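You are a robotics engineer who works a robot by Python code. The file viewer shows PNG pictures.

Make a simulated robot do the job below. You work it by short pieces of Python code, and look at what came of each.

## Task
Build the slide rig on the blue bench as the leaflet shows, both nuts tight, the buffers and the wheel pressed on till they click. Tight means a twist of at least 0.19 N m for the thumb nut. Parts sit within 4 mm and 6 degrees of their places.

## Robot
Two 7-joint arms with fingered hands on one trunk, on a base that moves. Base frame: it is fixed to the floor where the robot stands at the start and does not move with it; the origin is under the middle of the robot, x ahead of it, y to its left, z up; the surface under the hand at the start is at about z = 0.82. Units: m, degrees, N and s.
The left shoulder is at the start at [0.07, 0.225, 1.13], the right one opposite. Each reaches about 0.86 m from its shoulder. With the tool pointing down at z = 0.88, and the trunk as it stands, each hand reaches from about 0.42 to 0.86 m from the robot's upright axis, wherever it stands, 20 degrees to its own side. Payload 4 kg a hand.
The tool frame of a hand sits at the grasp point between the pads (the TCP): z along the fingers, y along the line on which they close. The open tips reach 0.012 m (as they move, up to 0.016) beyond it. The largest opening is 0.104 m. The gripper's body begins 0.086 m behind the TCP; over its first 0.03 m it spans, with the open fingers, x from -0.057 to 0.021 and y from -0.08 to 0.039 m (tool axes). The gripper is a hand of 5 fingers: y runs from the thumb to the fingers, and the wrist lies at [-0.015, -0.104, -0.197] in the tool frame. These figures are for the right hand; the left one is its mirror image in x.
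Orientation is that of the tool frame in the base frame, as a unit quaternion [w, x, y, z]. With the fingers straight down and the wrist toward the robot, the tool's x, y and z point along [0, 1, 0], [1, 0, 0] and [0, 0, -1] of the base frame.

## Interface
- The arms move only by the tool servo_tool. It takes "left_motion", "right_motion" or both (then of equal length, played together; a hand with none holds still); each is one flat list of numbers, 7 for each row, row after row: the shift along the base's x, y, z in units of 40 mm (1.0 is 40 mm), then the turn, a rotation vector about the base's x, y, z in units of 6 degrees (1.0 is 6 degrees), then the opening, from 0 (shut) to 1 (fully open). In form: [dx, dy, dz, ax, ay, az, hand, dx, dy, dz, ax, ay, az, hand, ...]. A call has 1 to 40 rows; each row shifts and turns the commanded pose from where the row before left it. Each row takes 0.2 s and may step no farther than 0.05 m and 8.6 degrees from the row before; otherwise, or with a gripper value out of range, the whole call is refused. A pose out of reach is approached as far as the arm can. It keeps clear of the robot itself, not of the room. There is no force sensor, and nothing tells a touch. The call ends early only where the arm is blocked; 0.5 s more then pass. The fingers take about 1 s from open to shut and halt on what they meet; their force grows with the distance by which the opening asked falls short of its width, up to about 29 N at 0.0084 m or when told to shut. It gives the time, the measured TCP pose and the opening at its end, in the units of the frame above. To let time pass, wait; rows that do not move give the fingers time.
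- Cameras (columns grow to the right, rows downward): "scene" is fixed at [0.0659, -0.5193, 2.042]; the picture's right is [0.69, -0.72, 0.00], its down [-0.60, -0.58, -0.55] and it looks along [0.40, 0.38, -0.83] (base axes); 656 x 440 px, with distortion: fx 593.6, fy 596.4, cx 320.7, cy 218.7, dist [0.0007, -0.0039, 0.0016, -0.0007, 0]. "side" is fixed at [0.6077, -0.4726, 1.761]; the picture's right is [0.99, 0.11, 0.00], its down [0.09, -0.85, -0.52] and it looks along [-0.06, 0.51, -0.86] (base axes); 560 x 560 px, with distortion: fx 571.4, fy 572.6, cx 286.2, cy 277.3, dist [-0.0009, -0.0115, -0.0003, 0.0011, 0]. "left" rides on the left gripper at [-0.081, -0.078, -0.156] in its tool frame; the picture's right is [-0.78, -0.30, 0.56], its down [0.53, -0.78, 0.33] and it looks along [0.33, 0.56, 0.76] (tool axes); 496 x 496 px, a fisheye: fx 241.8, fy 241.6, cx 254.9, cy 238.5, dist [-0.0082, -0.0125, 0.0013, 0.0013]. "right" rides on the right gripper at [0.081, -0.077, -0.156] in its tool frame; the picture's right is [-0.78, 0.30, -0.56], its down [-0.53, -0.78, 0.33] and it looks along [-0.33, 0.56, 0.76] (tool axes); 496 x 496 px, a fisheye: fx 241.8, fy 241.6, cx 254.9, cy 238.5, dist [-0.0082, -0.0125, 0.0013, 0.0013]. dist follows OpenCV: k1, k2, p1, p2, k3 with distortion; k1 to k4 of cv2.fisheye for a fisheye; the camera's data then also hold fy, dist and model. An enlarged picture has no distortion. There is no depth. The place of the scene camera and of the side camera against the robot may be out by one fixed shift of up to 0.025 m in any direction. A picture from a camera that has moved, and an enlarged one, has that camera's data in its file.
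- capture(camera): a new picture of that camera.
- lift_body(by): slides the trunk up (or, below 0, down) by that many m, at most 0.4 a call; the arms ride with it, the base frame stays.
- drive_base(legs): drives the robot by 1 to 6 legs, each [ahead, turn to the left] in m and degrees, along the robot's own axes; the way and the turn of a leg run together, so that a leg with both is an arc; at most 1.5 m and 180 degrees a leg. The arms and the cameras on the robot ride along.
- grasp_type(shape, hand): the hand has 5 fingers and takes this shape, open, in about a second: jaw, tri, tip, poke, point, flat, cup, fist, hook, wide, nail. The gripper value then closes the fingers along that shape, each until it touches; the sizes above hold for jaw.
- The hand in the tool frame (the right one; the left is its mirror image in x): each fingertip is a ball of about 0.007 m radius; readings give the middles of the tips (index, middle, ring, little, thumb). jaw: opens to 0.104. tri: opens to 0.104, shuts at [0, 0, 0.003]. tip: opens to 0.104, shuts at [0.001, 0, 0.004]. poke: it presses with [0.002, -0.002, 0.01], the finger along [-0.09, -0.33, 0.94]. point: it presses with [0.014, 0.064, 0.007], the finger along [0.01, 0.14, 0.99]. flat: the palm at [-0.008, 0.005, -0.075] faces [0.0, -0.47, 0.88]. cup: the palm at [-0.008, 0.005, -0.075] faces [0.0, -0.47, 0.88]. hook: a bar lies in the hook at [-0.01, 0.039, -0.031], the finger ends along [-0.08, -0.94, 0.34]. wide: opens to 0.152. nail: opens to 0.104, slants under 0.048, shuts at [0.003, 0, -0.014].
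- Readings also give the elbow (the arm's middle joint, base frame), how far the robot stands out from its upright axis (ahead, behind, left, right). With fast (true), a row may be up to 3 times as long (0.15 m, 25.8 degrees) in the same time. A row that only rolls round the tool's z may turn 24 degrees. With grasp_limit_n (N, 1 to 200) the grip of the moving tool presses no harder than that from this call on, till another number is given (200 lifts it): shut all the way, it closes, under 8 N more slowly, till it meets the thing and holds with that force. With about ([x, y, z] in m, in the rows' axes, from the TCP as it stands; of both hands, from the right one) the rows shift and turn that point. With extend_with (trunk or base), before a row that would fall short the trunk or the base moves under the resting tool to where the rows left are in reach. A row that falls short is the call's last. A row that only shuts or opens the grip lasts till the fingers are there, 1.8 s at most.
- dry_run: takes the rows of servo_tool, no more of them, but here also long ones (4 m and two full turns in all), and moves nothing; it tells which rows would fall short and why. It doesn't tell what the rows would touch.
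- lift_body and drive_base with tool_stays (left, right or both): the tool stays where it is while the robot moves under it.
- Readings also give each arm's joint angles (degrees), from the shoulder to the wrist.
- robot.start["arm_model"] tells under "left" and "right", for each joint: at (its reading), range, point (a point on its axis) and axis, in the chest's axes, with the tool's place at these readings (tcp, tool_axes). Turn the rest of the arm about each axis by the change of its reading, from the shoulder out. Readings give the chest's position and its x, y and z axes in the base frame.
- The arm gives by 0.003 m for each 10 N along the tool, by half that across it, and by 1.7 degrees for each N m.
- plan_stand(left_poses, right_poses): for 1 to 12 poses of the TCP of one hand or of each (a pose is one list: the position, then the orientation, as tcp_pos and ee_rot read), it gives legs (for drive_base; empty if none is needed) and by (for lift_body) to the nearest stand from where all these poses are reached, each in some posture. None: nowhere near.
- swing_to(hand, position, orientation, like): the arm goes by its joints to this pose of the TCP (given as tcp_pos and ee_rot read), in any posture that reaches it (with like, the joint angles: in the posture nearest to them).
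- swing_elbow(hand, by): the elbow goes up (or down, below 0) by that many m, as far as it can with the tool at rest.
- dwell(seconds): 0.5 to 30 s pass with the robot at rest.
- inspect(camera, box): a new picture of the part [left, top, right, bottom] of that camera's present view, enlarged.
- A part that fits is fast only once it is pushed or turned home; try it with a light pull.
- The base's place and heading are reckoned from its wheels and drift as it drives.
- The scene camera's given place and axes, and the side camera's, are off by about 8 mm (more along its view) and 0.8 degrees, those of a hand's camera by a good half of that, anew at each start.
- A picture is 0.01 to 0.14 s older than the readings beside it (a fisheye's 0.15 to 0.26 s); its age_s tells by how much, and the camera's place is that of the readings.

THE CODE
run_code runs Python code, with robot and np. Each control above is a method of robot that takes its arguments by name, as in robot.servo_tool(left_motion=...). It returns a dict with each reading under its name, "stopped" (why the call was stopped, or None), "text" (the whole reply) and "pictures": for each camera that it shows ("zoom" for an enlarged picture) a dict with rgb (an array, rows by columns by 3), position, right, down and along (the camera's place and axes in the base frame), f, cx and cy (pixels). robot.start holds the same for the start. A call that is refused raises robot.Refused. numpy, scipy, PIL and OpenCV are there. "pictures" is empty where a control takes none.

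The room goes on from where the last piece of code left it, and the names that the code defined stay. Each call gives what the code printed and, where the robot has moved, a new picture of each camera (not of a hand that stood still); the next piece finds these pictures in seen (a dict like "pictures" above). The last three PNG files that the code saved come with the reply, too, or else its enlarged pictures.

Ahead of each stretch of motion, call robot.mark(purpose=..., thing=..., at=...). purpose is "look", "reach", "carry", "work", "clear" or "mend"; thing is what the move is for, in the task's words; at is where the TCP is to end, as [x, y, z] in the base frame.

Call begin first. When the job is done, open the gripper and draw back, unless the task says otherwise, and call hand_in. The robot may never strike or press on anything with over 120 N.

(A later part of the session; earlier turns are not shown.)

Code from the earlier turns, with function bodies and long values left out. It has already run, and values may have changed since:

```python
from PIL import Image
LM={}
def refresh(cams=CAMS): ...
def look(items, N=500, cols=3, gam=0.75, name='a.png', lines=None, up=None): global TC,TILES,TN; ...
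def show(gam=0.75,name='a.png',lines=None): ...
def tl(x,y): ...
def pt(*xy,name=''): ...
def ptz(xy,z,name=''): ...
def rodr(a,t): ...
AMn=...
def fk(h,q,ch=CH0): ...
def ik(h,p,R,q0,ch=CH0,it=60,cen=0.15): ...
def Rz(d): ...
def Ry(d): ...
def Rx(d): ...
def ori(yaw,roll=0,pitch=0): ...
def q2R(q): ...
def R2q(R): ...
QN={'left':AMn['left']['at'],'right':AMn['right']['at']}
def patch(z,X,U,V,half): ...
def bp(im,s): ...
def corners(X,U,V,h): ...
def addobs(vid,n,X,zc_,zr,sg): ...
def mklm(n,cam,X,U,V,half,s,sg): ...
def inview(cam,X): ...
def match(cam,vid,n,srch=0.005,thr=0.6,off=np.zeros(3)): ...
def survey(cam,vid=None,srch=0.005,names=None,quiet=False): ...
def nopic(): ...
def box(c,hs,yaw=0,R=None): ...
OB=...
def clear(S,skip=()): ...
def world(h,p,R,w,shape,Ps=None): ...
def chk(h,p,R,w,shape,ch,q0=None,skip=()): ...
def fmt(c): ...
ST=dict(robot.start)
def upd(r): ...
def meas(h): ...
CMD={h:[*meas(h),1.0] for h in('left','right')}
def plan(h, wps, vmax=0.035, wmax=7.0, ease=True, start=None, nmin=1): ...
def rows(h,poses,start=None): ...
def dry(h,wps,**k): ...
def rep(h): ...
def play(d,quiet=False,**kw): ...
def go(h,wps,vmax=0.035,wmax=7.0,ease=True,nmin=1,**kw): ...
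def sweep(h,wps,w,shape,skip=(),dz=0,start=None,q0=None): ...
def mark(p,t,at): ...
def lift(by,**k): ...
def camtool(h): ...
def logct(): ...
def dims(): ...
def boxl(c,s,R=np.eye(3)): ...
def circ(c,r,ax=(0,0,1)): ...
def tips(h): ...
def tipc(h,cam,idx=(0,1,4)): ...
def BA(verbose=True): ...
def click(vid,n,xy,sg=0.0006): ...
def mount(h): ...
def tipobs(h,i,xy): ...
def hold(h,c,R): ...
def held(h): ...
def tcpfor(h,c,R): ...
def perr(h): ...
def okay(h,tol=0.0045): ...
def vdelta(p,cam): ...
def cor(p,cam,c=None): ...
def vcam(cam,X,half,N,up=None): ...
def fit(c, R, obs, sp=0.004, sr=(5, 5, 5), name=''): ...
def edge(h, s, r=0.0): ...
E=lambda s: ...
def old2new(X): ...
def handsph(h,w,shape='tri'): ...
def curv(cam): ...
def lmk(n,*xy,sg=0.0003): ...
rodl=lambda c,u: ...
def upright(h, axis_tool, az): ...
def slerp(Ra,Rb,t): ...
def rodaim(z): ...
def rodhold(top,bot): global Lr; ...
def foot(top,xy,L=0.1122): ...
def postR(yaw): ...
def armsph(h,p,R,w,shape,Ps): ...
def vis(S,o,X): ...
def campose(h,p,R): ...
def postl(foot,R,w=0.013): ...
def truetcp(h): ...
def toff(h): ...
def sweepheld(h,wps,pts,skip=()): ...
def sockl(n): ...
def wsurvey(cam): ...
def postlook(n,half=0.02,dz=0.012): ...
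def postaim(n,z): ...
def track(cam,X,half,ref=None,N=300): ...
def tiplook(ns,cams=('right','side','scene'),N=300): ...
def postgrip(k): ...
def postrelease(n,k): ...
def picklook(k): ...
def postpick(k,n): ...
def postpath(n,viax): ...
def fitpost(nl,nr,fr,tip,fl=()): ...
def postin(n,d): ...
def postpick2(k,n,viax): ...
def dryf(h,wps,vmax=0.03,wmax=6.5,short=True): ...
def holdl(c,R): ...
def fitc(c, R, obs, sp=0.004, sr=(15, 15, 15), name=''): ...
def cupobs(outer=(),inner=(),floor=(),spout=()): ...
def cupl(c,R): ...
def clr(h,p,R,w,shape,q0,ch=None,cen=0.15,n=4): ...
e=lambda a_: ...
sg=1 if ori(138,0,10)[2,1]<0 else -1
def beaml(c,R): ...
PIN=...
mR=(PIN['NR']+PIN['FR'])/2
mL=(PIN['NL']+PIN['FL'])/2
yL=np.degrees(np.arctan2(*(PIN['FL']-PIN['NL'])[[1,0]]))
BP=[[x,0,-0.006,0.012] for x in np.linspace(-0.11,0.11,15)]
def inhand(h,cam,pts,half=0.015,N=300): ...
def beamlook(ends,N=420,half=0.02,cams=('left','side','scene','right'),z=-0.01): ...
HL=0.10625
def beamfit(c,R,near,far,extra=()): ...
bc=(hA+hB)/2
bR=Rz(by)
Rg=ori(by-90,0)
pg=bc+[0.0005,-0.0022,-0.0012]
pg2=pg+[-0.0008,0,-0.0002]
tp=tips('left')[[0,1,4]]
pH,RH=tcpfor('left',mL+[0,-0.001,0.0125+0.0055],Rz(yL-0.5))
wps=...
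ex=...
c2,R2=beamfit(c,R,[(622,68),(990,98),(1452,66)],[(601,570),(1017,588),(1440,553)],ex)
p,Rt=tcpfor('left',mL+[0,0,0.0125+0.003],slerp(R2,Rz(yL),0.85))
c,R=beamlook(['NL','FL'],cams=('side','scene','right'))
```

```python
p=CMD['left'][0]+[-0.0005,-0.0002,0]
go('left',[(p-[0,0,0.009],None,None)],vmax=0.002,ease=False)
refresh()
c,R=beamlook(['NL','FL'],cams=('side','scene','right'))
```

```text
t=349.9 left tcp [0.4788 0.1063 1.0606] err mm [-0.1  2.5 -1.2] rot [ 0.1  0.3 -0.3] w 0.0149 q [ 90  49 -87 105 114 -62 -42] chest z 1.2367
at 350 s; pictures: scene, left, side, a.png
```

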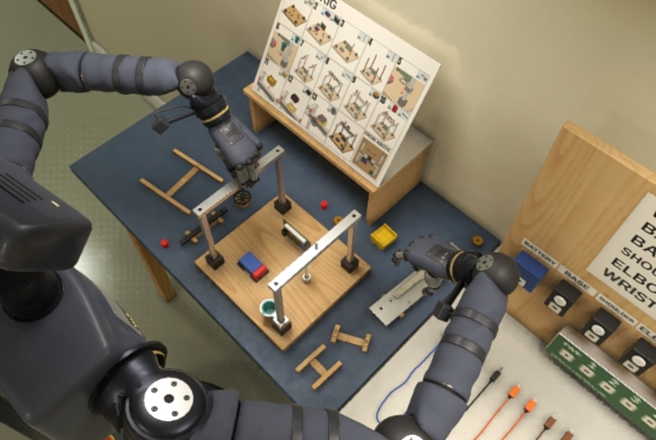

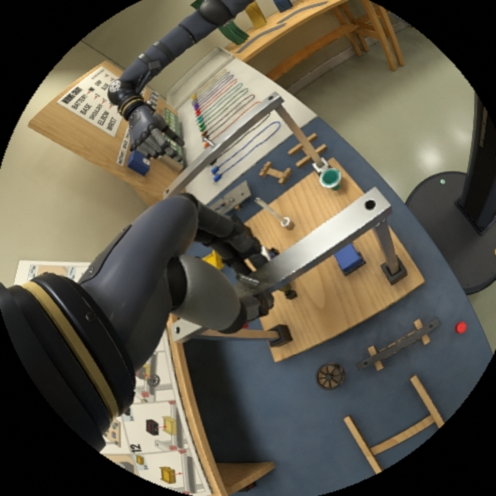

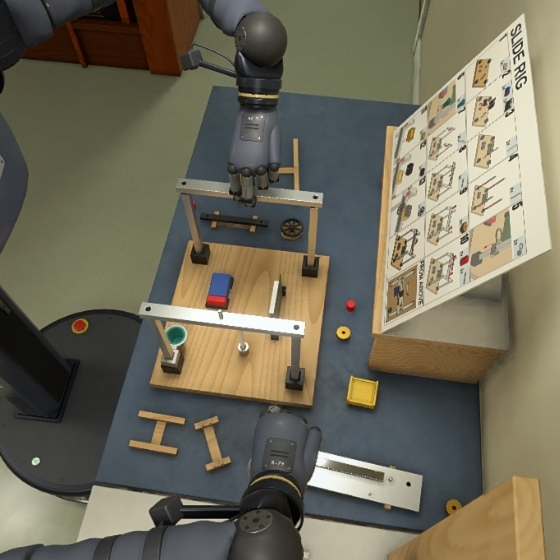

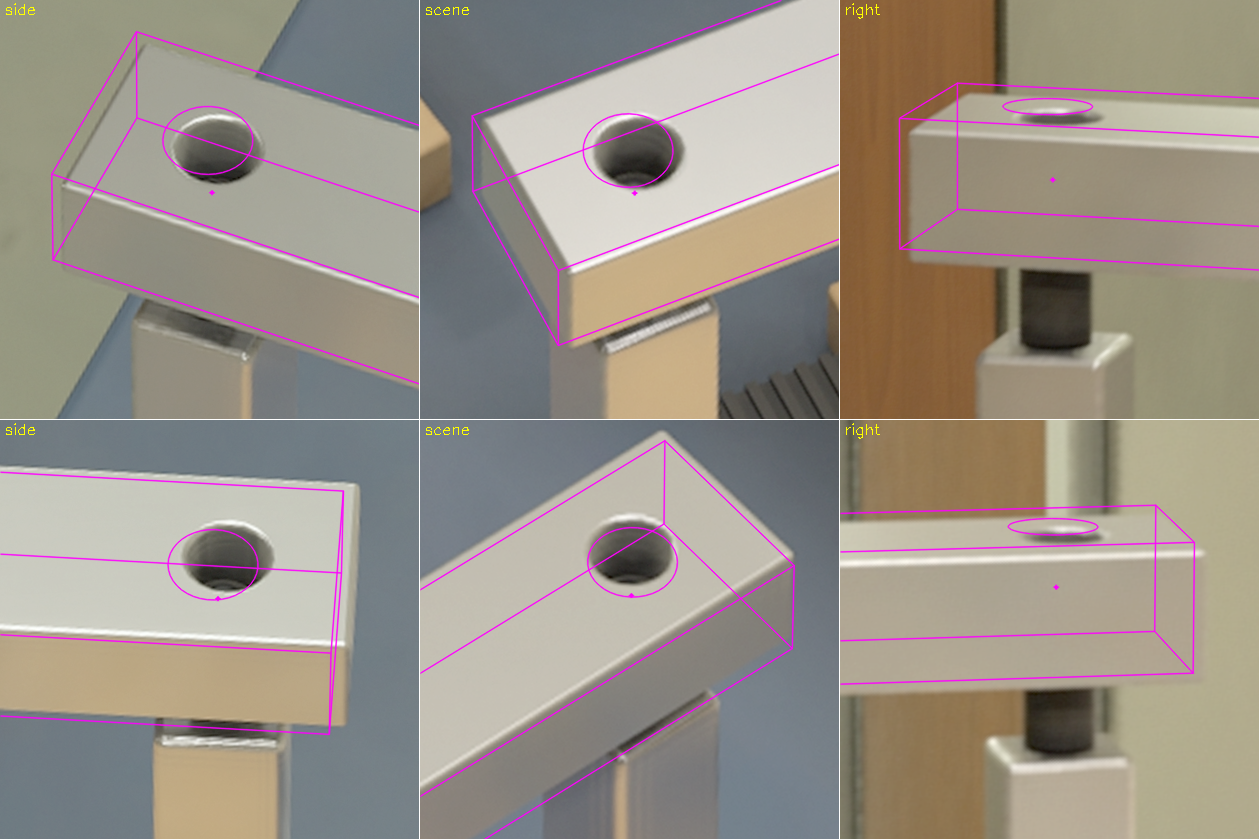

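```python
p=CMD['left'][0].copy();Rl=CMD['left'][1]
go('left',[(p+[-0.0004,0,-0.0088],None,None)],vmax=0.0035)
mark('clear','beam',p+[0,0,0.035])
go('left',[(None,None,0.36)],quiet=True)
go('left',[(p+[0,0,0.035],None,None)],vmax=0.015)
refresh()
OB['beamL']=box([*mL[:2],1.047],[0.118,0.01,0.0065],yL);OB['studL']=box([*mL[:2],1.064],[0.003,0.003,0.011],0)
cL=mL.copy();cL[2]=1.0531
print({k:v for k,v in LM['nutA'].items() if k!='T'})
nA=np.array([0.658,-0.014,0.83]);bf1=np.array([0.668,0.045,0.83])
look([('right',cL+Rz(yL)@[s*0.106,0,-0.008],0.02) for s in(-1,1)]+[('side',cL,0.02),('left',cL,0.02)]+[(cm,X,0.022) for X in (nA,bf1) for cm in ('side','scene','right','left')],N=420,cols=4,lines=beaml(cL,Rz(yL)),up=np.array([0,0,1.]),gam=0.6)
```

```text
t=351.2 left tcp [0.4794 0.1058 1.0523] err mm [ 0.9  2.  -0.7] rot [ 0.1  0.2 -0.3] w 0.0149 q [ 90  49 -88 105 114 -61 -43] chest z 1.2366
t=354.2 left tcp [0.4793 0.106  1.0964] err mm [ 0.4  2.2 -0.4] rot [0.1 0.2 0.1] w 0.0372 q [ 94  48 -84 104 117 -66 -40] chest z 1.2303
{'X': array([ 0.6582, -0.0148,  0.8321])}
at 354 s; pictures: scene, left, side, a.png
```

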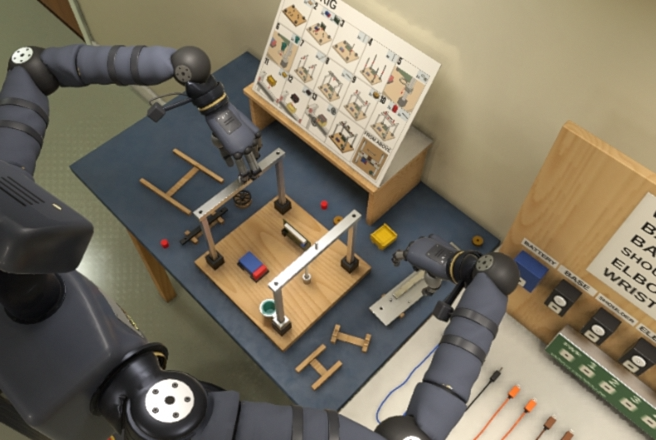

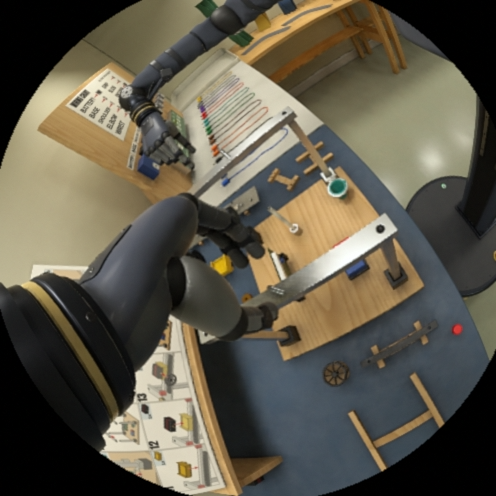

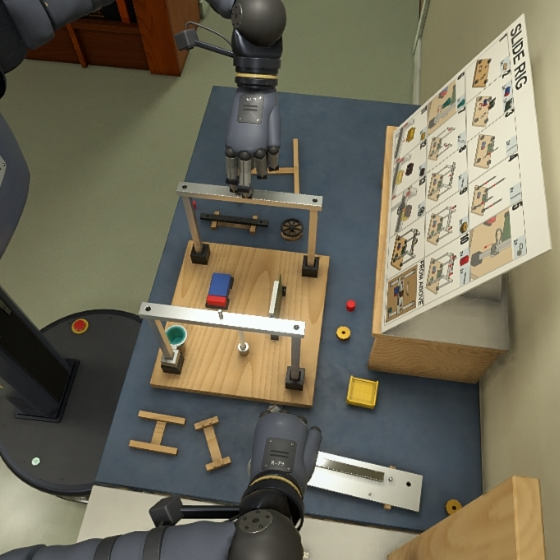

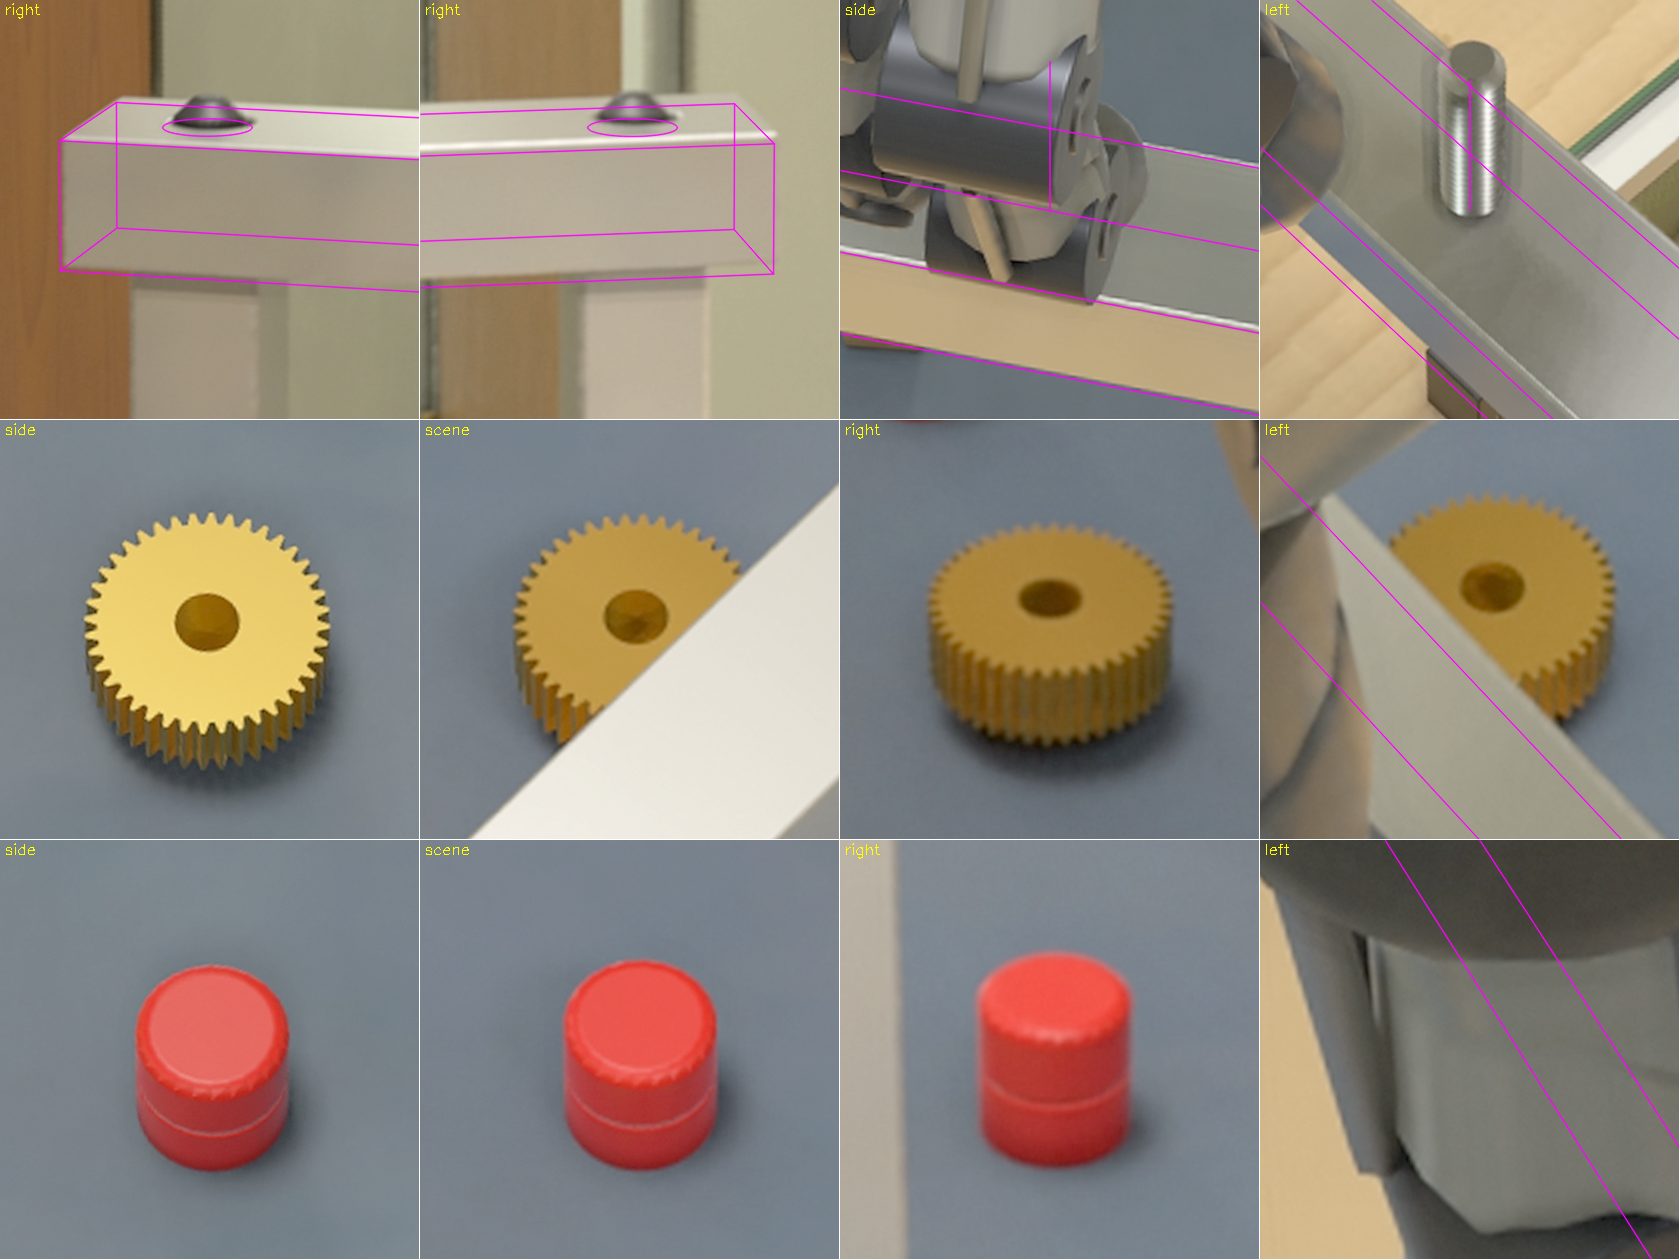

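```python
nA=pt((207,622),(636,616),(1050,598),name='nutA top');bf1=pt((212,1028),(640,1021),(1054,995),name='buf1 top')
pF=np.array([0.777,-0.267,0.836]);pN=np.array([0.552,-0.241,0.836])
look([(cm,X,0.045) for X in (pN+[0.02,-0.008,0],(pN+pF)/2+[0,-0.008,0],pF+[-0.02,-0.008,0]) for cm in ('side','scene','right')],N=560,cols=3,up=np.array([0,0,1.]),gam=0.9)
```

```text
nutA top [ 0.6574 -0.0156  0.8353] err [0.2 0.2 0.2]
buf1 top [0.6678 0.0432 0.8379] err [0.2 0.3 0.2]
at 354 s; pictures: a.png
```

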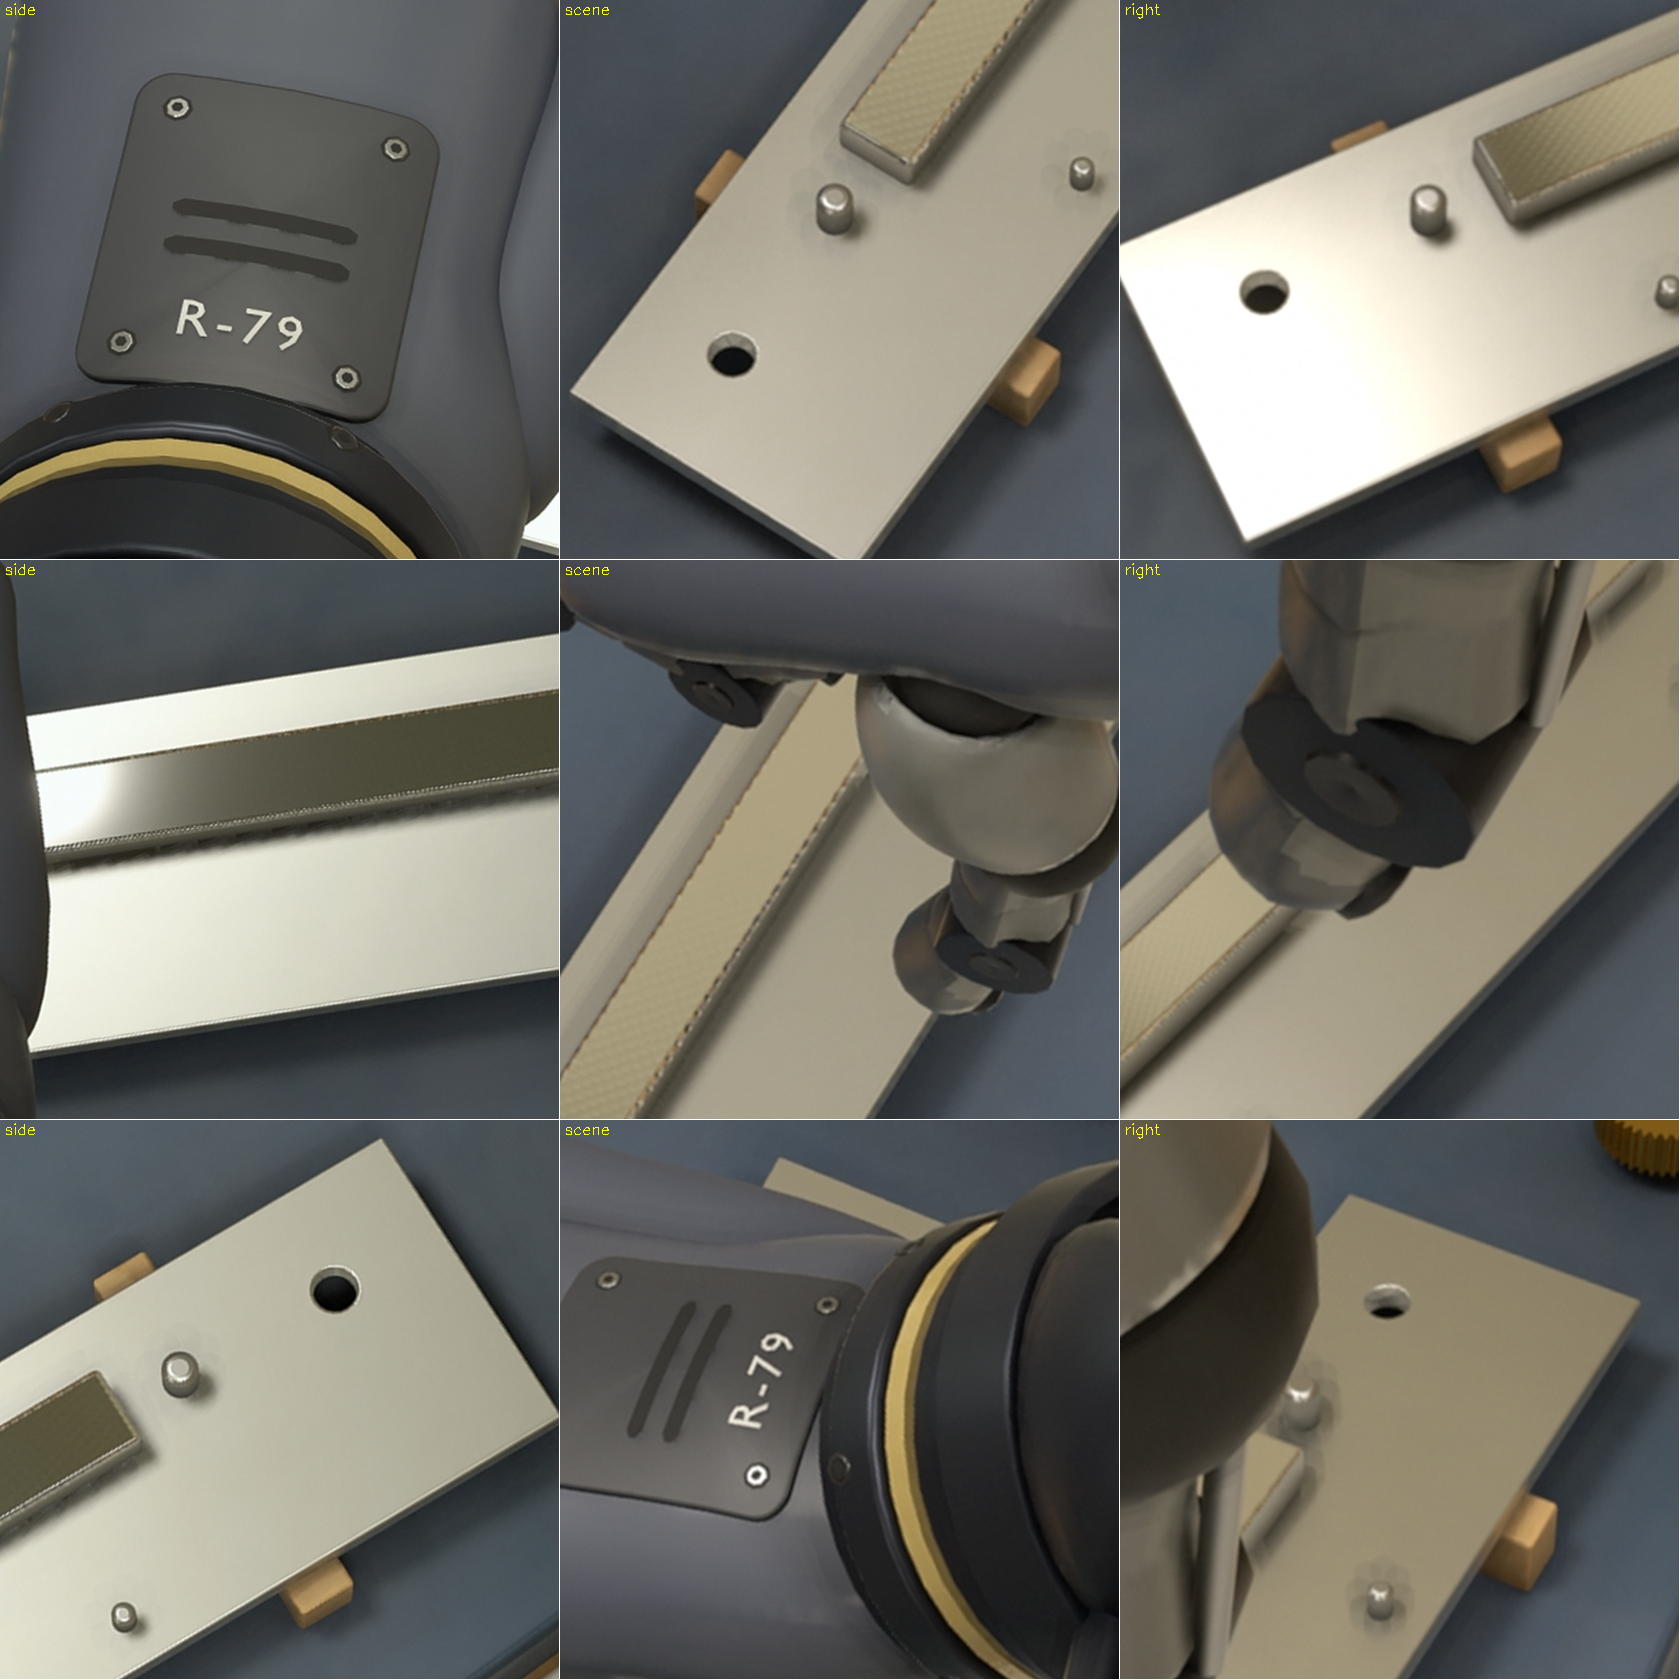

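```python
hN=pt((732,354),(1264,291),name='hole N');hF=pt((335,1289),(1387,1302),name='hole F')
zt=(hN[2]+hF[2])/2
F={}
F['bpN']=pt((835,200),(1429,196));F['rpN']=pt((1082,166),(1668,285));F['railN+']=pt((842,124),(1474,143));F['railN-']=pt((912,163),(1515,203))
F['bpF']=pt((179,1367),(1301,1386));F['rpF']=pt((123,1612),(1380,1590));F['cF+']=pt((381,1139),(1351,1195));F['cF-']=pt((559,1413),(1640,1301));F['railF-']=pt((139,1437),(1300,1449))
F['cN+']=ptz((570,390),zt);F['cN-']=ptz((1249,541),zt);F['restN']=pt((1060,352),(1562,438));F['restF']=pt((352,1583),(1556,1503))
plc=(hN+hF)/2;ply=np.degrees(np.arctan2(*(hF-hN)[[1,0]]));plR=Rz(ply);print(plc,ply,np.linalg.norm(hF-hN))
for k,v in F.items(): print(k,((v-plc)@plR*1000).round(1))
look([('right',plc+plR@[-0.12,-0.036,0],0.012),('scene',plc+plR@[-0.13,0.018,0],0.012),('right',F['bpN'],0.012)],N=500,up=np.array([0,0,1.]))
```

```text
hole N [ 0.5521 -0.2399  0.8373] err [0.3 0.3]
hole F [ 0.7751 -0.2661  0.8377] err [0.3 0.3]
 [ 0.5806 -0.2437  0.846 ] err [0.7 0.7]
 [ 0.6043 -0.2761  0.845 ] err [0.2 0.2]
 [ 0.5929 -0.2386  0.8451] err [0. 0.]
 [ 0.5917 -0.2519  0.8463] err [0.3 0.3]
 [ 0.7462 -0.2627  0.8454] err [0.1 0.1]
 [ 0.715  -0.2882  0.8425] err [0.1 0.1]
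 [ 0.7966 -0.251   0.8379] err [0.2 0.2]
 [ 0.7907 -0.3047  0.8374] err [0. 0.]
 [ 0.7341 -0.2677  0.8453] err [0.2 0.2]
 [ 0.5342 -0.2202  0.8375]
 [ 0.5288 -0.2744  0.8375]
 [ 0.5796 -0.2847  0.8308] err [0.7 0.7]
 [ 0.7478 -0.3051  0.8331] err [0.3 0.3]
[ 0.6636 -0.253   0.8375] -6.707733842484431 0.22452820930589093
bpN [-83.5  -0.4   8.5]
rpN [-56.2 -29.9   7.4]
railN+ [-71.9   6.1   7.6]
railN- [-71.5  -7.3   8.8]
bpF [83.2 -0.   7.9]
rpF [ 55.2 -29.    5. ]
cF+ [131.8  17.5   0.4]
cF- [132.2 -36.5  -0.2]
railF- [71.8 -6.4  7.8]
cN+ [-132.3   17.5    0. ]
cN- [-131.4  -37.     0. ]
restN [-79.7 -41.3  -6.7]
restF [ 89.8 -41.9  -4.4]
at 354 s; pictures: a.png
```

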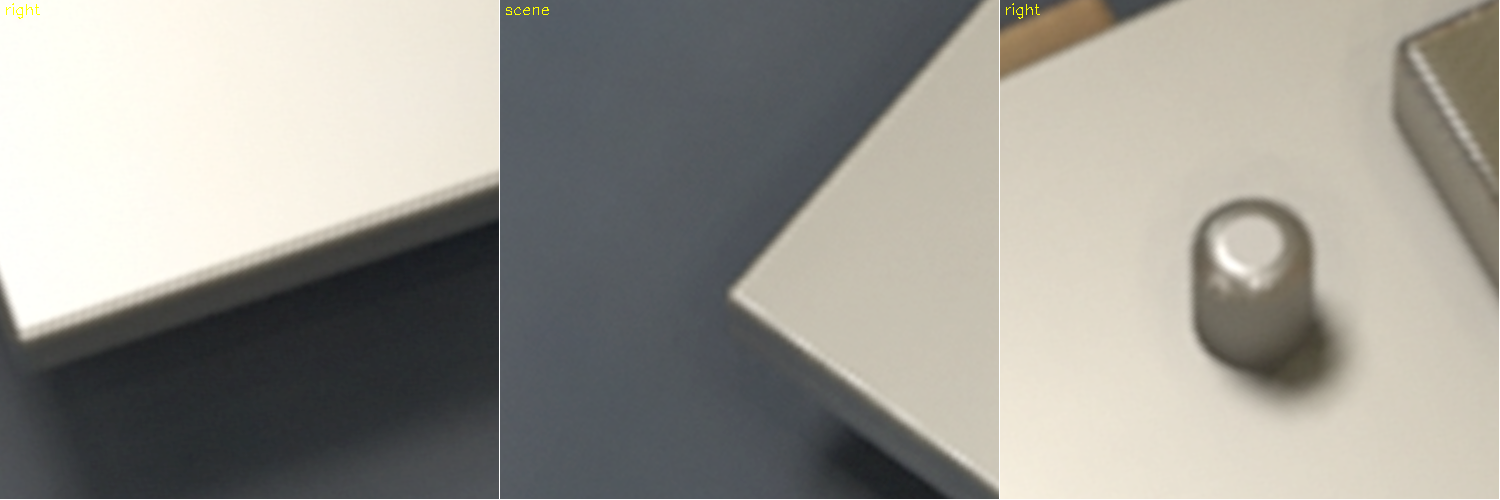

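```python
OB['plate']=box(plc+plR@[0,-0.0096,-0.002],[0.132,0.027,0.0105],ply)
STUD={'L':np.array([*mL[:2],1.0751]),'R':np.array([*mR[:2],1.0751])}
PC=(STUD['L']+STUD['R'])/2;PC[2]=1.0576;PY=np.degrees(np.arctan2(*(STUD['R']-STUD['L'])[[1,0]]));PR=Rz(PY);print(PC,PY,np.linalg.norm(STUD['L']-STUD['R']))
TOP={'top':box(PC+PR@[0,-0.0096,-0.002],[0.132,0.027,0.0025],PY),'rail':box(PC+[0,0,0.004],[0.088,0.007,0.0045],PY),'nutL':box(STUD['L']-[0,0,0.009],[0.012,0.012,0.009]),'nutR':box(STUD['R']-[0,0,0.009],[0.012,0.012,0.009])}
def search(h,P,shape,w,pss,ros,pis,chzs,q0s,skip=('bench',),top=8):
    res=[]
    for cz in chzs:
      ch=np.array([0.0013,0.0006,cz])
      for ps in pss:
        for ro in ros:
          for pi in pis:
            R=ori(ps,ro,pi);p=np.array(P)-R@[0,0,0.0035]
            S=world(h,p,R,w,shape);c0=clear(S,skip)
            if c0[0]<0.0: continue
            best=None
            for q0 in q0s:
                q,err,mg,Ps=ik(h,p,R,np.array(q0,float),ch,it=30,cen=0.0)
                if err>1e-3 or mg<8: continue
                c=clear(world(h,p,R,w,shape,Ps),skip)
                if best is None or c[0]>best[0]: best=(c[0],c[1:],cz,ps,ro,pi,round(mg),q.round(0),Ps[3].round(2))
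            if best: res.append(best)
    for r in sorted(res,key=lambda r:-r[0])[:top]: print(round(r[0]*1000),*r[1:])
    return res
QL=[[75,38,-102,73,48,-42,62],[60,20,-80,60,30,-45,60],[90,40,-120,70,60,-30,70]]
print('nutA, no plate');r=search('left',nA-[0,0,0.0045],'tri',0.04,[-30,-15,0,15],[-8,0,8],[0,8,-8],[1.235,1.35,1.43],QL)
OB.update(TOP)
print('buf1, plate on');r=search('left',bf1-[0,0,0.007],'tip',0.03,[-30,-15,0,15],[0,10,20],[0,sg*10,sg*20],[1.235,1.35,1.43],QL)
for k in TOP: OB.pop(k)
print(sg)
```

```text
[ 0.4767 -0.0047  1.0576] -91.46749248702741 0.22452364018071685
nutA, no plate
7 ('studL', 33) 1.35 -30 8 8 12 [  66.  -11. -125.   22.   89.  -30.   18.] [0.36 0.15 1.21]
5 ('studL', 34) 1.235 15 8 8 13 [  79.  -10. -116.   39.   68.  -64.   76.] [0.39 0.15 1.16]
1 ('studL', 33) 1.35 -15 0 8 13 [  65.  -10. -120.   22.   86.  -32.   33.] [0.36 0.15 1.2 ]
0 ('studL', 33) 1.35 -15 8 0 16 [  67.   -7. -123.   36.   52.  -34.   65.] [0.37 0.17 1.21]
-2 ('studL', 33) 1.35 15 -8 8 16 [  64.   -7. -114.   30.   62.  -39.   80.] [0.36 0.17 1.2 ]
-4 ('studL', 33) 1.35 -30 0 8 12 [  64.  -11. -118.   15.  106.  -30.   -3.] [0.35 0.15 1.2 ]
-6 ('studL', 33) 1.35 -30 8 0 18 [  69.   -5. -129.   39.   62.  -22.   50.] [0.37 0.18 1.22]
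-6 ('studL', 33) 1.235 -30 8 8 23 [  85.   -0. -123.   54.   79.  -38.   38.] [0.4  0.21 1.19]
buf1, plate on
-5 ('nutL', 31) 1.35 -15 10 10 15 [  66.   -8. -122.   23.   79.  -37.   35.] [0.36 0.16 1.21]
-6 ('top', 30) 1.35 -30 20 10 16 [  68.   -7. -129.   30.   70.  -35.   33.] [0.37 0.17 1.22]
-7 ('nutL', 31) 1.35 15 0 10 16 [  65.   -7. -115.   22.   72.  -43.   66.] [0.36 0.17 1.2 ]
-9 ('rail', 31) 1.235 0 20 10 17 [  81.   -6. -121.   41.   70.  -63.   58.] [0.39 0.17 1.17]
-11 ('nutL', 31) 1.235 0 10 10 24 [  83.    1. -120.   50.   72.  -55.   62.] [0.4  0.21 1.18]
-11 ('nutL', 31) 1.235 15 10 10 20 [  81.   -3. -117.   43.   72.  -63.   72.] [0.39 0.19 1.17]
-12 ('nutL', 31) 1.235 -30 20 10 21 [  86.    2. -126.   58.   68.  -45.   43.] [0.4  0.22 1.2 ]
-12 ('beamL', 29) 1.235 -15 10 10 25 [  84.    4. -122.   54.   74.  -47.   49.] [0.4  0.23 1.19]
1
at 354 s; pictures: none, as the robot has not moved
```

```python
def swivels(h,p,R,q,ch,step=0.15,n=14):
    lo,hi=AMn[h]['rng'].T;out=[]
    q,err,mg,Ps=ik(h,p,R,q,ch,it=40)
    if err>1e-3: return out
    out.append((q,mg,Ps))
    for s in(1,-1):
        qq=q.copy();nv0=None
        for k in range(n):
            x,Rr,Ps,As=fk(h,qq,ch);J=np.vstack([np.cross(As,x-Ps).T,0.25*As.T]);nv=np.linalg.svd(J)[2][-1]
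            nv=nv*s*np.sign(nv[np.abs(nv).argmax()]) if nv0 is None else nv*np.sign(nv@nv0);nv0=nv
            qq,err,mg,Ps=ik(h,p,R,qq+np.degrees(step*nv),ch,it=3,cen=0)
            if err>1e-3 or mg<3: break
            out.append((qq,mg,Ps))
    return out
def farm(Ps): return np.array([[*(Ps[5]+(Ps[3]-Ps[5])*t),0.042+0.012*t] for t in np.linspace(0.0,1,11)])
def search2(h,P,shape,w,pss,ros,pis,chs,skip=('bench',),top=8,mgm=8):
    res=[]
    for ps in pss:
      for ro in ros:
        for pi in pis:
            R=ori(ps,ro,pi);p=np.array(P)-R@[0,0,0.0035]
            c0=clear(world(h,p,R,w,shape),skip)
            if c0[0]<0.003: continue
            for ch in chs:
                best=None
                for q,mg,Ps in swivels(h,p,R,QN[h],np.array(ch)):
                    if mg<mgm: continue
                    c=min(clear(farm(Ps),skip),c0)
                    if best is None or c[0]>best[0]: best=(c[0],c[1:],ch,ps,ro,pi,round(mg),q.round(0),Ps[3].round(2))
                if best: res.append(best)
    for r in sorted(res,key=lambda r:-r[0])[:top]: print(round(r[0]*1000),*r[1:])
    return res
import time;t0=time.time()
OB.update(TOP);plb=OB.pop('plate')
for nm,P,sh,w in [('nutA',nA-[0,0,0.0045],'tri',0.04),('buf1',bf1-[0,0,0.007],'tip',0.03)]:
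  for h in['left','right']:
    s=1 if h=='right' else -1
    print(nm,h);r=search2(h,P,sh,w,[s*x for x in(-20,0,20,45,60,75,90,105)],[-15,-7,0,7,15],[-20,-10,0,10],[(0,0,1.235),(0,0,1.33)],top=5)
for k in TOP: OB.pop(k)
OB['plate']=plb;print(time.time()-t0)
```

```text
nutA left
5 ('rail', 4) (0, 0, 1.235) 20 0 10 8 [  88.  -10. -139.   46.   94.  -49.   86.] [0.39 0.15 1.21]
4 ('psFL', 27) (0, 0, 1.235) -45 15 -20 36 [ 39.  13. -51.  74.  27. -34.  -6.] [0.28 0.28 0.99]
2 ('nutL', 4) (0, 0, 1.235) 20 -7 10 8 [  90.   -6. -139.   54.   89.  -41.   94.] [0.4  0.18 1.22]
0 ('nutL', 4) (0, 0, 1.235) -45 7 10 12 [  88.   -3. -135.   49.  111.  -29.    5.] [0.4  0.19 1.21]
0 ('nutL', 4) (0, 0, 1.235) -20 0 10 11 [  89.   -3. -136.   50.  102.  -32.   39.] [0.4  0.19 1.21]
nutA right
13 ('shelf', 25) (0, 0, 1.235) 90 -15 -20 32 [  52.    9.  -42.   38.   96.  -63. -101.] [ 0.34 -0.26  1.05]
7 ('legR', 23) (0, 0, 1.235) -20 -7 10 9 [  87.  -10. -138.   43.   94.  -55.   80.] [ 0.39 -0.15  1.2 ]
6 ('nutR', 4) (0, 0, 1.235) -20 0 10 13 [  89.   -4. -134.   52.   87.  -50.   88.] [ 0.4  -0.19  1.21]
5 ('nutR', 4) (0, 0, 1.235) 20 -7 10 9 [  91.   -2. -138.   55.   92.  -35.   47.] [ 0.4  -0.2   1.22]
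4 ('nutR', 4) (0, 0, 1.33) 20 -7 10 11 [  74.   -7. -136.   34.   92.  -32.   37.] [ 0.38 -0.17  1.22]
buf1 left
17 ('shelf', 24) (0, 0, 1.235) -60 -7 -20 32 [ 44.   9. -27.  48.  76. -57. -61.] [0.31 0.27 1.01]
15 ('shelf', 24) (0, 0, 1.235) -75 7 -20 32 [ 47.   9. -29.  45.  81. -60. -82.] [0.32 0.27 1.02]
9 ('shelf', 24) (0, 0, 1.235) -60 -15 -20 29 [ 48.   6. -22.  37.  78. -62. -63.] [0.33 0.25 1.03]
8 ('psFL', 24) (0, 0, 1.235) -45 -15 -20 34 [ 39.  11. -27.  57.  70. -48. -39.] [0.29 0.28 0.99]
8 ('psFL', 24) (0, 0, 1.33) -45 -15 -20 27 [ 43.   4. -25.  30.  85. -42. -68.] [0.31 0.24 1.1 ]
buf1 right
4 ('shelf', 23) (0, 0, 1.235) 60 -15 10 9 [  87.   -8. -138.   45.  114.  -27.  -12.] [ 0.39 -0.16  1.2 ]
4 ('beamR', 3) (0, 0, 1.235) 45 -7 -20 33 [ 44.  10. -55.  65.  39. -31.  -7.] [ 0.31 -0.27  1.01]
2 ('rail', 4) (0, 0, 1.235) 45 -15 10 11 [  86.  -10. -136.   44.   98.  -32.   16.] [ 0.39 -0.15  1.2 ]
1 ('rail', 4) (0, 0, 1.235) -20 7 10 13 [  86.  -10. -134.   44.   90.  -45.   88.] [ 0.39 -0.15  1.2 ]
-2 ('rod', 1) (0, 0, 1.235) 45 -15 -20 36 [ 49.  13. -67.  68.  24. -29.  11.] [ 0.32 -0.28  1.03]
13.05662727355957
at 354 s; pictures: none, as the robot has not moved
```

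```python
t0=time.time();plb=OB.pop('plate')
RES={}
for pl in[0,1]:
  if pl: OB.update(TOP)
  for nm,P,sh,w in [('nutA',nA-[0,0,0.0045],'tri',0.036),('buf1',bf1-[0,0,0.007],'tip',0.028)]:
    for h in['left','right']:
      if nm=='buf1' and h=='right': continue
      s=1 if h=='right' else -1
      print(nm,h,'plate',pl);RES[nm,h,pl]=search2(h,P,sh,w,[s*x for x in(-25,-10,10,30,50,60,70,80,90,100,110)],[-20,-14,-7,0,7,14],[-12,-6,0,6,12] if nm=='buf1' else [-8,0,8],[(0,0,1.16),(0,0,1.27)],top=4)
for k in TOP: OB.pop(k)
OB['plate']=plb;print(time.time()-t0)
```

```text
nutA left plate 0
11 ('board', 12) (0, 0, 1.27) 25 0 8 13 [  78.  -10. -125.   39.   75.  -56.   90.] [0.38 0.15 1.19]
11 ('board', 12) (0, 0, 1.27) 25 -7 8 11 [  83.   -7. -136.   49.   80.  -45.  101.] [0.39 0.17 1.22]
10 ('studL', 5) (0, 0, 1.16) 25 0 8 12 [  98.   -8. -135.   55.   93.  -56.   93.] [0.39 0.16 1.19]
9 ('legR', 3) (0, 0, 1.27) -30 14 8 13 [  83.   -7. -134.   48.   79.  -36.   43.] [0.39 0.17 1.22]
nutA right plate 0
11 ('board', 12) (0, 0, 1.16) -25 -7 8 11 [  97.   -8. -136.   52.   95.  -62.   87.] [ 0.39 -0.16  1.19]
11 ('board', 12) (0, 0, 1.27) -25 -7 8 13 [  76.  -10. -122.   34.   74.  -62.   83.] [ 0.38 -0.15  1.18]
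11 ('board', 12) (0, 0, 1.27) -25 0 8 12 [  83.   -7. -135.   46.   83.  -50.   94.] [ 0.39 -0.17  1.22]
10 ('board', 13) (0, 0, 1.27) 30 -20 8 8 [  86.   -6. -139.   54.   72.  -37.   52.] [ 0.39 -0.18  1.23]
buf1 left plate 0
14 ('studL', 6) (0, 0, 1.27) 25 14 0 9 [  77.  -14. -136.   32.   77.  -62.   86.] [0.38 0.13 1.19]
13 ('studL', 5) (0, 0, 1.27) 25 14 -6 10 [  78.  -13. -135.   39.   67.  -64.   94.] [0.38 0.14 1.19]
9 ('beamL', 3) (0, 0, 1.27) -10 14 12 8 [  83.   -7. -139.   41.   90.  -44.   50.] [0.39 0.17 1.21]
8 ('shelf', 27) (0, 0, 1.27) 25 14 6 8 [  72.  -15. -121.   20.   72.  -65.   73.] [0.37 0.12 1.16]
nutA left plate 1
1 ('psNL', 6) (0, 0, 1.16) -10 -7 -8 29 [ 44.   6. -44.  79.  14. -67.  38.] [0.31 0.24 0.93]
0 ('beamL', 2) (0, 0, 1.16) 10 -20 0 28 [ 44.   5. -42.  78.  14. -71.  58.] [0.31 0.24 0.93]
-1 ('top', 3) (0, 0, 1.27) 25 0 8 11 [  81.  -12. -136.   39.   87.  -52.   91.] [0.38 0.14 1.21]
-1 ('psNL', 5) (0, 0, 1.16) 25 -20 -8 33 [ 56.  10. -69.  80.   9. -77.  98.] [0.34 0.26 0.98]
nutA right plate 1
4 ('top', 3) (0, 0, 1.27) -25 0 8 12 [  83.   -7. -135.   46.   83.  -50.   94.] [ 0.39 -0.17  1.22]
2 ('top', 3) (0, 0, 1.16) -25 0 8 10 [ 100.   -4. -137.   61.   92.  -54.   94.] [ 0.4  -0.19  1.2 ]
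2 ('psNR', 6) (0, 0, 1.16) -25 14 -8 32 [ 51.   9. -61.  80.   5. -82.  86.] [ 0.33 -0.26  0.96]
2 ('nutR', 4) (0, 0, 1.27) -10 0 8 13 [  84.   -3. -134.   51.   79.  -43.   82.] [ 0.4  -0.19  1.22]
buf1 left plate 1
7 ('psFL', 24) (0, 0, 1.16) -80 14 -12 37 [ 50.  14. -36.  62.  72. -65. -68.] [0.33 0.29 0.96]
7 ('psFL', 24) (0, 0, 1.27) -80 14 -12 32 [ 47.   9. -36.  44.  77. -56. -86.] [0.32 0.26 1.06]
7 ('psFL', 24) (0, 0, 1.16) -70 7 -12 36 [ 49.  13. -35.  63.  68. -64. -54.] [0.33 0.29 0.96]
7 ('psFL', 24) (0, 0, 1.27) -70 7 -12 31 [ 46.   8. -35.  46.  73. -54. -72.] [0.32 0.26 1.05]
29.31973624229431
at 354 s; pictures: none, as the robot has not moved
```

```python
t0=time.time();plb=OB.pop('plate');OB.update(TOP)
for nm,P,sh,w in [('nutA',nA-[0,0,0.0045],'tri',0.036),('buf1',bf1-[0,0,0.007],'tip',0.028)]:
    for h in['left','right']:
      if nm=='buf1' and h=='right': continue
      s=1 if h=='right' else -1
      for chs in [[(0.07,0,1.33),(0.07,0,1.42)],[(0.14,0,1.33),(0.14,0,1.42)]]:
        print(nm,h);r=search2(h,P,sh,w,[s*x for x in(-25,-10,10,25,40)],[-14,-7,0,7,14],[0,5,10],chs,top=3,skip=('bench','board'))
for k in TOP: OB.pop(k)
OB['plate']=plb;print(time.time()-t0)
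```

```text
nutA left
21 ('top', 2) (0.07, 0, 1.33) 25 -7 10 12 [  79.   -4. -135.   60.   64.  -46.  118.] [0.46 0.19 1.25]
20 ('shelf', 18) (0.07, 0, 1.33) 25 0 10 19 [  73.   -4. -123.   53.   62.  -57.  105.] [0.45 0.18 1.22]
14 ('top', 3) (0.07, 0, 1.33) 25 0 5 13 [  77.   -8. -134.   56.   64.  -55.  115.] [0.45 0.16 1.24]
nutA left
23 ('shelf', 18) (0.14, 0, 1.33) 25 -7 10 9 [  83.   -3. -138.   78.   55.  -51.  136.] [0.53 0.2  1.27]
23 ('shelf', 18) (0.14, 0, 1.42) 25 -7 10 15 [  65.   -3. -132.   59.   46.  -48.  128.] [0.5  0.19 1.27]
20 ('shelf', 18) (0.14, 0, 1.33) 25 0 10 24 [  74.    1. -123.   73.   53.  -65.  120.] [0.52 0.21 1.23]
nutA right
17 ('legR', 23) (0.07, 0, 1.33) -25 -7 5 17 [  74.   -6. -128.   54.   62.  -62.  106.] [ 0.45 -0.18  1.23]
13 ('legR', 7) (0.07, 0, 1.33) -25 0 5 17 [  76.   -2. -130.   62.   57.  -57.  115.] [ 0.46 -0.2   1.24]
12 ('shelf', 24) (0.07, 0, 1.42) 25 -7 10 12 [  64.   -5. -135.   40.   68.  -26.   54.] [ 0.43 -0.18  1.27]
nutA right
17 ('legR', 23) (0.14, 0, 1.33) -25 -7 5 25 [  71.    2. -119.   73.   47.  -75.  115.] [ 0.52 -0.22  1.21]
17 ('legR', 23) (0.14, 0, 1.42) -25 -7 5 22 [  52.   -1. -106.   53.   30.  -70.  105.] [ 0.47 -0.2   1.21]
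15 ('beamR', 2) (0.14, 0, 1.42) 25 -14 5 12 [  66.    0. -135.   65.   29.  -44.   90.] [ 0.51 -0.21  1.27]
buf1 left
16 ('shelf', 27) (0.07, 0, 1.33) 25 7 5 12 [  78.   -4. -135.   56.   67.  -57.  107.] [0.46 0.19 1.25]
15 ('beamL', 2) (0.07, 0, 1.42) 10 7 10 11 [  62.   -9. -136.   30.   73.  -41.   79.] [0.42 0.16 1.26]
15 ('psFR', 27) (0.07, 0, 1.33) 10 14 5 16 [  76.   -4. -131.   56.   59.  -58.   92.] [0.45 0.19 1.24]
buf1 left
21 ('shelf', 19) (0.14, 0, 1.33) 25 14 0 16 [  76.   -3. -131.   70.   55.  -74.  117.] [0.53 0.19 1.24]
21 ('shelf', 19) (0.14, 0, 1.42) 25 14 0 16 [  58.   -7. -125.   48.   43.  -69.  109.] [0.48 0.17 1.24]
21 ('shelf', 16) (0.14, 0, 1.42) 25 7 0 10 [  65.   -6. -137.   56.   48.  -61.  123.] [0.5  0.18 1.27]
26.660954475402832
at 354 s; pictures: none, as the robot has not moved
```

```python
import inspect as _ins
for k,v in OB.items(): print(k,v if not hasattr(v,'__len__') else [np.round(x,3).tolist() if hasattr(x,'__len__') else x for x in v][:2])
print(TOP.keys())
a=robot.capture(camera='scene')['pictures']['scene']['rgb'];b=robot.capture(camera='side')['pictures']['side']['rgb']
Image.fromarray(a).resize((1312,880),Image.LANCZOS).save('a.png');Image.fromarray(b).resize((1120,1120),Image.LANCZOS).save('b.png')
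```

```text
bench [[0.59, 0.0, 0.801], [0.3, 0.9, 0.02]]
wall [[0.948, 0.0, 1.2], [0.05, 1.5, 1.0]]
shelf [[0.795, 0.141, 0.973], [0.102, 0.226, 0.01]]
legR [[0.803, -0.072, 0.895], [0.098, 0.008, 0.08]]
legL [[0.812, 0.355, 0.895], [0.098, 0.008, 0.08]]
leaf [[0.781, 0.127, 1.12], [0.21, 0.152, 0.004]]
stand [[0.754, -0.672, 1.1], [0.01, 0.3, 0.29]]
board [[0.476, -0.003, 0.83], [0.141, 0.151, 0.009]]
sFL [[0.586, 0.106, 0.853], [0.015, 0.015, 0.014]]
sFR [[0.581, -0.119, 0.853], [0.015, 0.015, 0.014]]
sNL [[0.373, 0.111, 0.853], [0.015, 0.015, 0.014]]
sNR [[0.367, -0.114, 0.853], [0.015, 0.015, 0.014]]
bat [[0.422, 0.038, 0.85], [0.017, 0.03, 0.011]]
rodS [[0.485, -0.074, 0.85], [0.009, 0.009, 0.011]]
rodrest [[0.456, -0.237, 0.832], [0.022, 0.056, 0.011]]
pcb [[0.535, 0.004, 0.874], [0.007, 0.051, 0.035]]
rod [[0.485, -0.075, 0.895], [0.005, 0.005, 0.056]]
psFR [[0.581, -0.119, 0.947], [0.007, 0.007, 0.108]]
psNR [[0.368, -0.114, 0.947], [0.007, 0.007, 0.108]]
psFL [[0.586, 0.105, 0.947], [0.007, 0.007, 0.108]]
psNL [[0.373, 0.11, 0.947], [0.007, 0.007, 0.108]]
carr [[0.7, -0.127, 0.833], [0.024, 0.024, 0.014]]
hold [[0.368, -0.095, 0.881], [0.021, 0.04, 0.004]]
beamR [[0.474, -0.117, 1.047], [0.118, 0.01, 0.006]]
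studR [[0.474, -0.117, 1.064], [0.003, 0.003, 0.011]]
beamL [[0.48, 0.108, 1.047], [0.118, 0.01, 0.006]]
studL [[0.48, 0.108, 1.064], [0.003, 0.003, 0.011]]
plate [[0.662, -0.263, 0.836], [0.132, 0.027, 0.01]]
dict_keys(['top', 'rail', 'nutL', 'nutR'])
at 354 s; pictures: a.png, b.png
```

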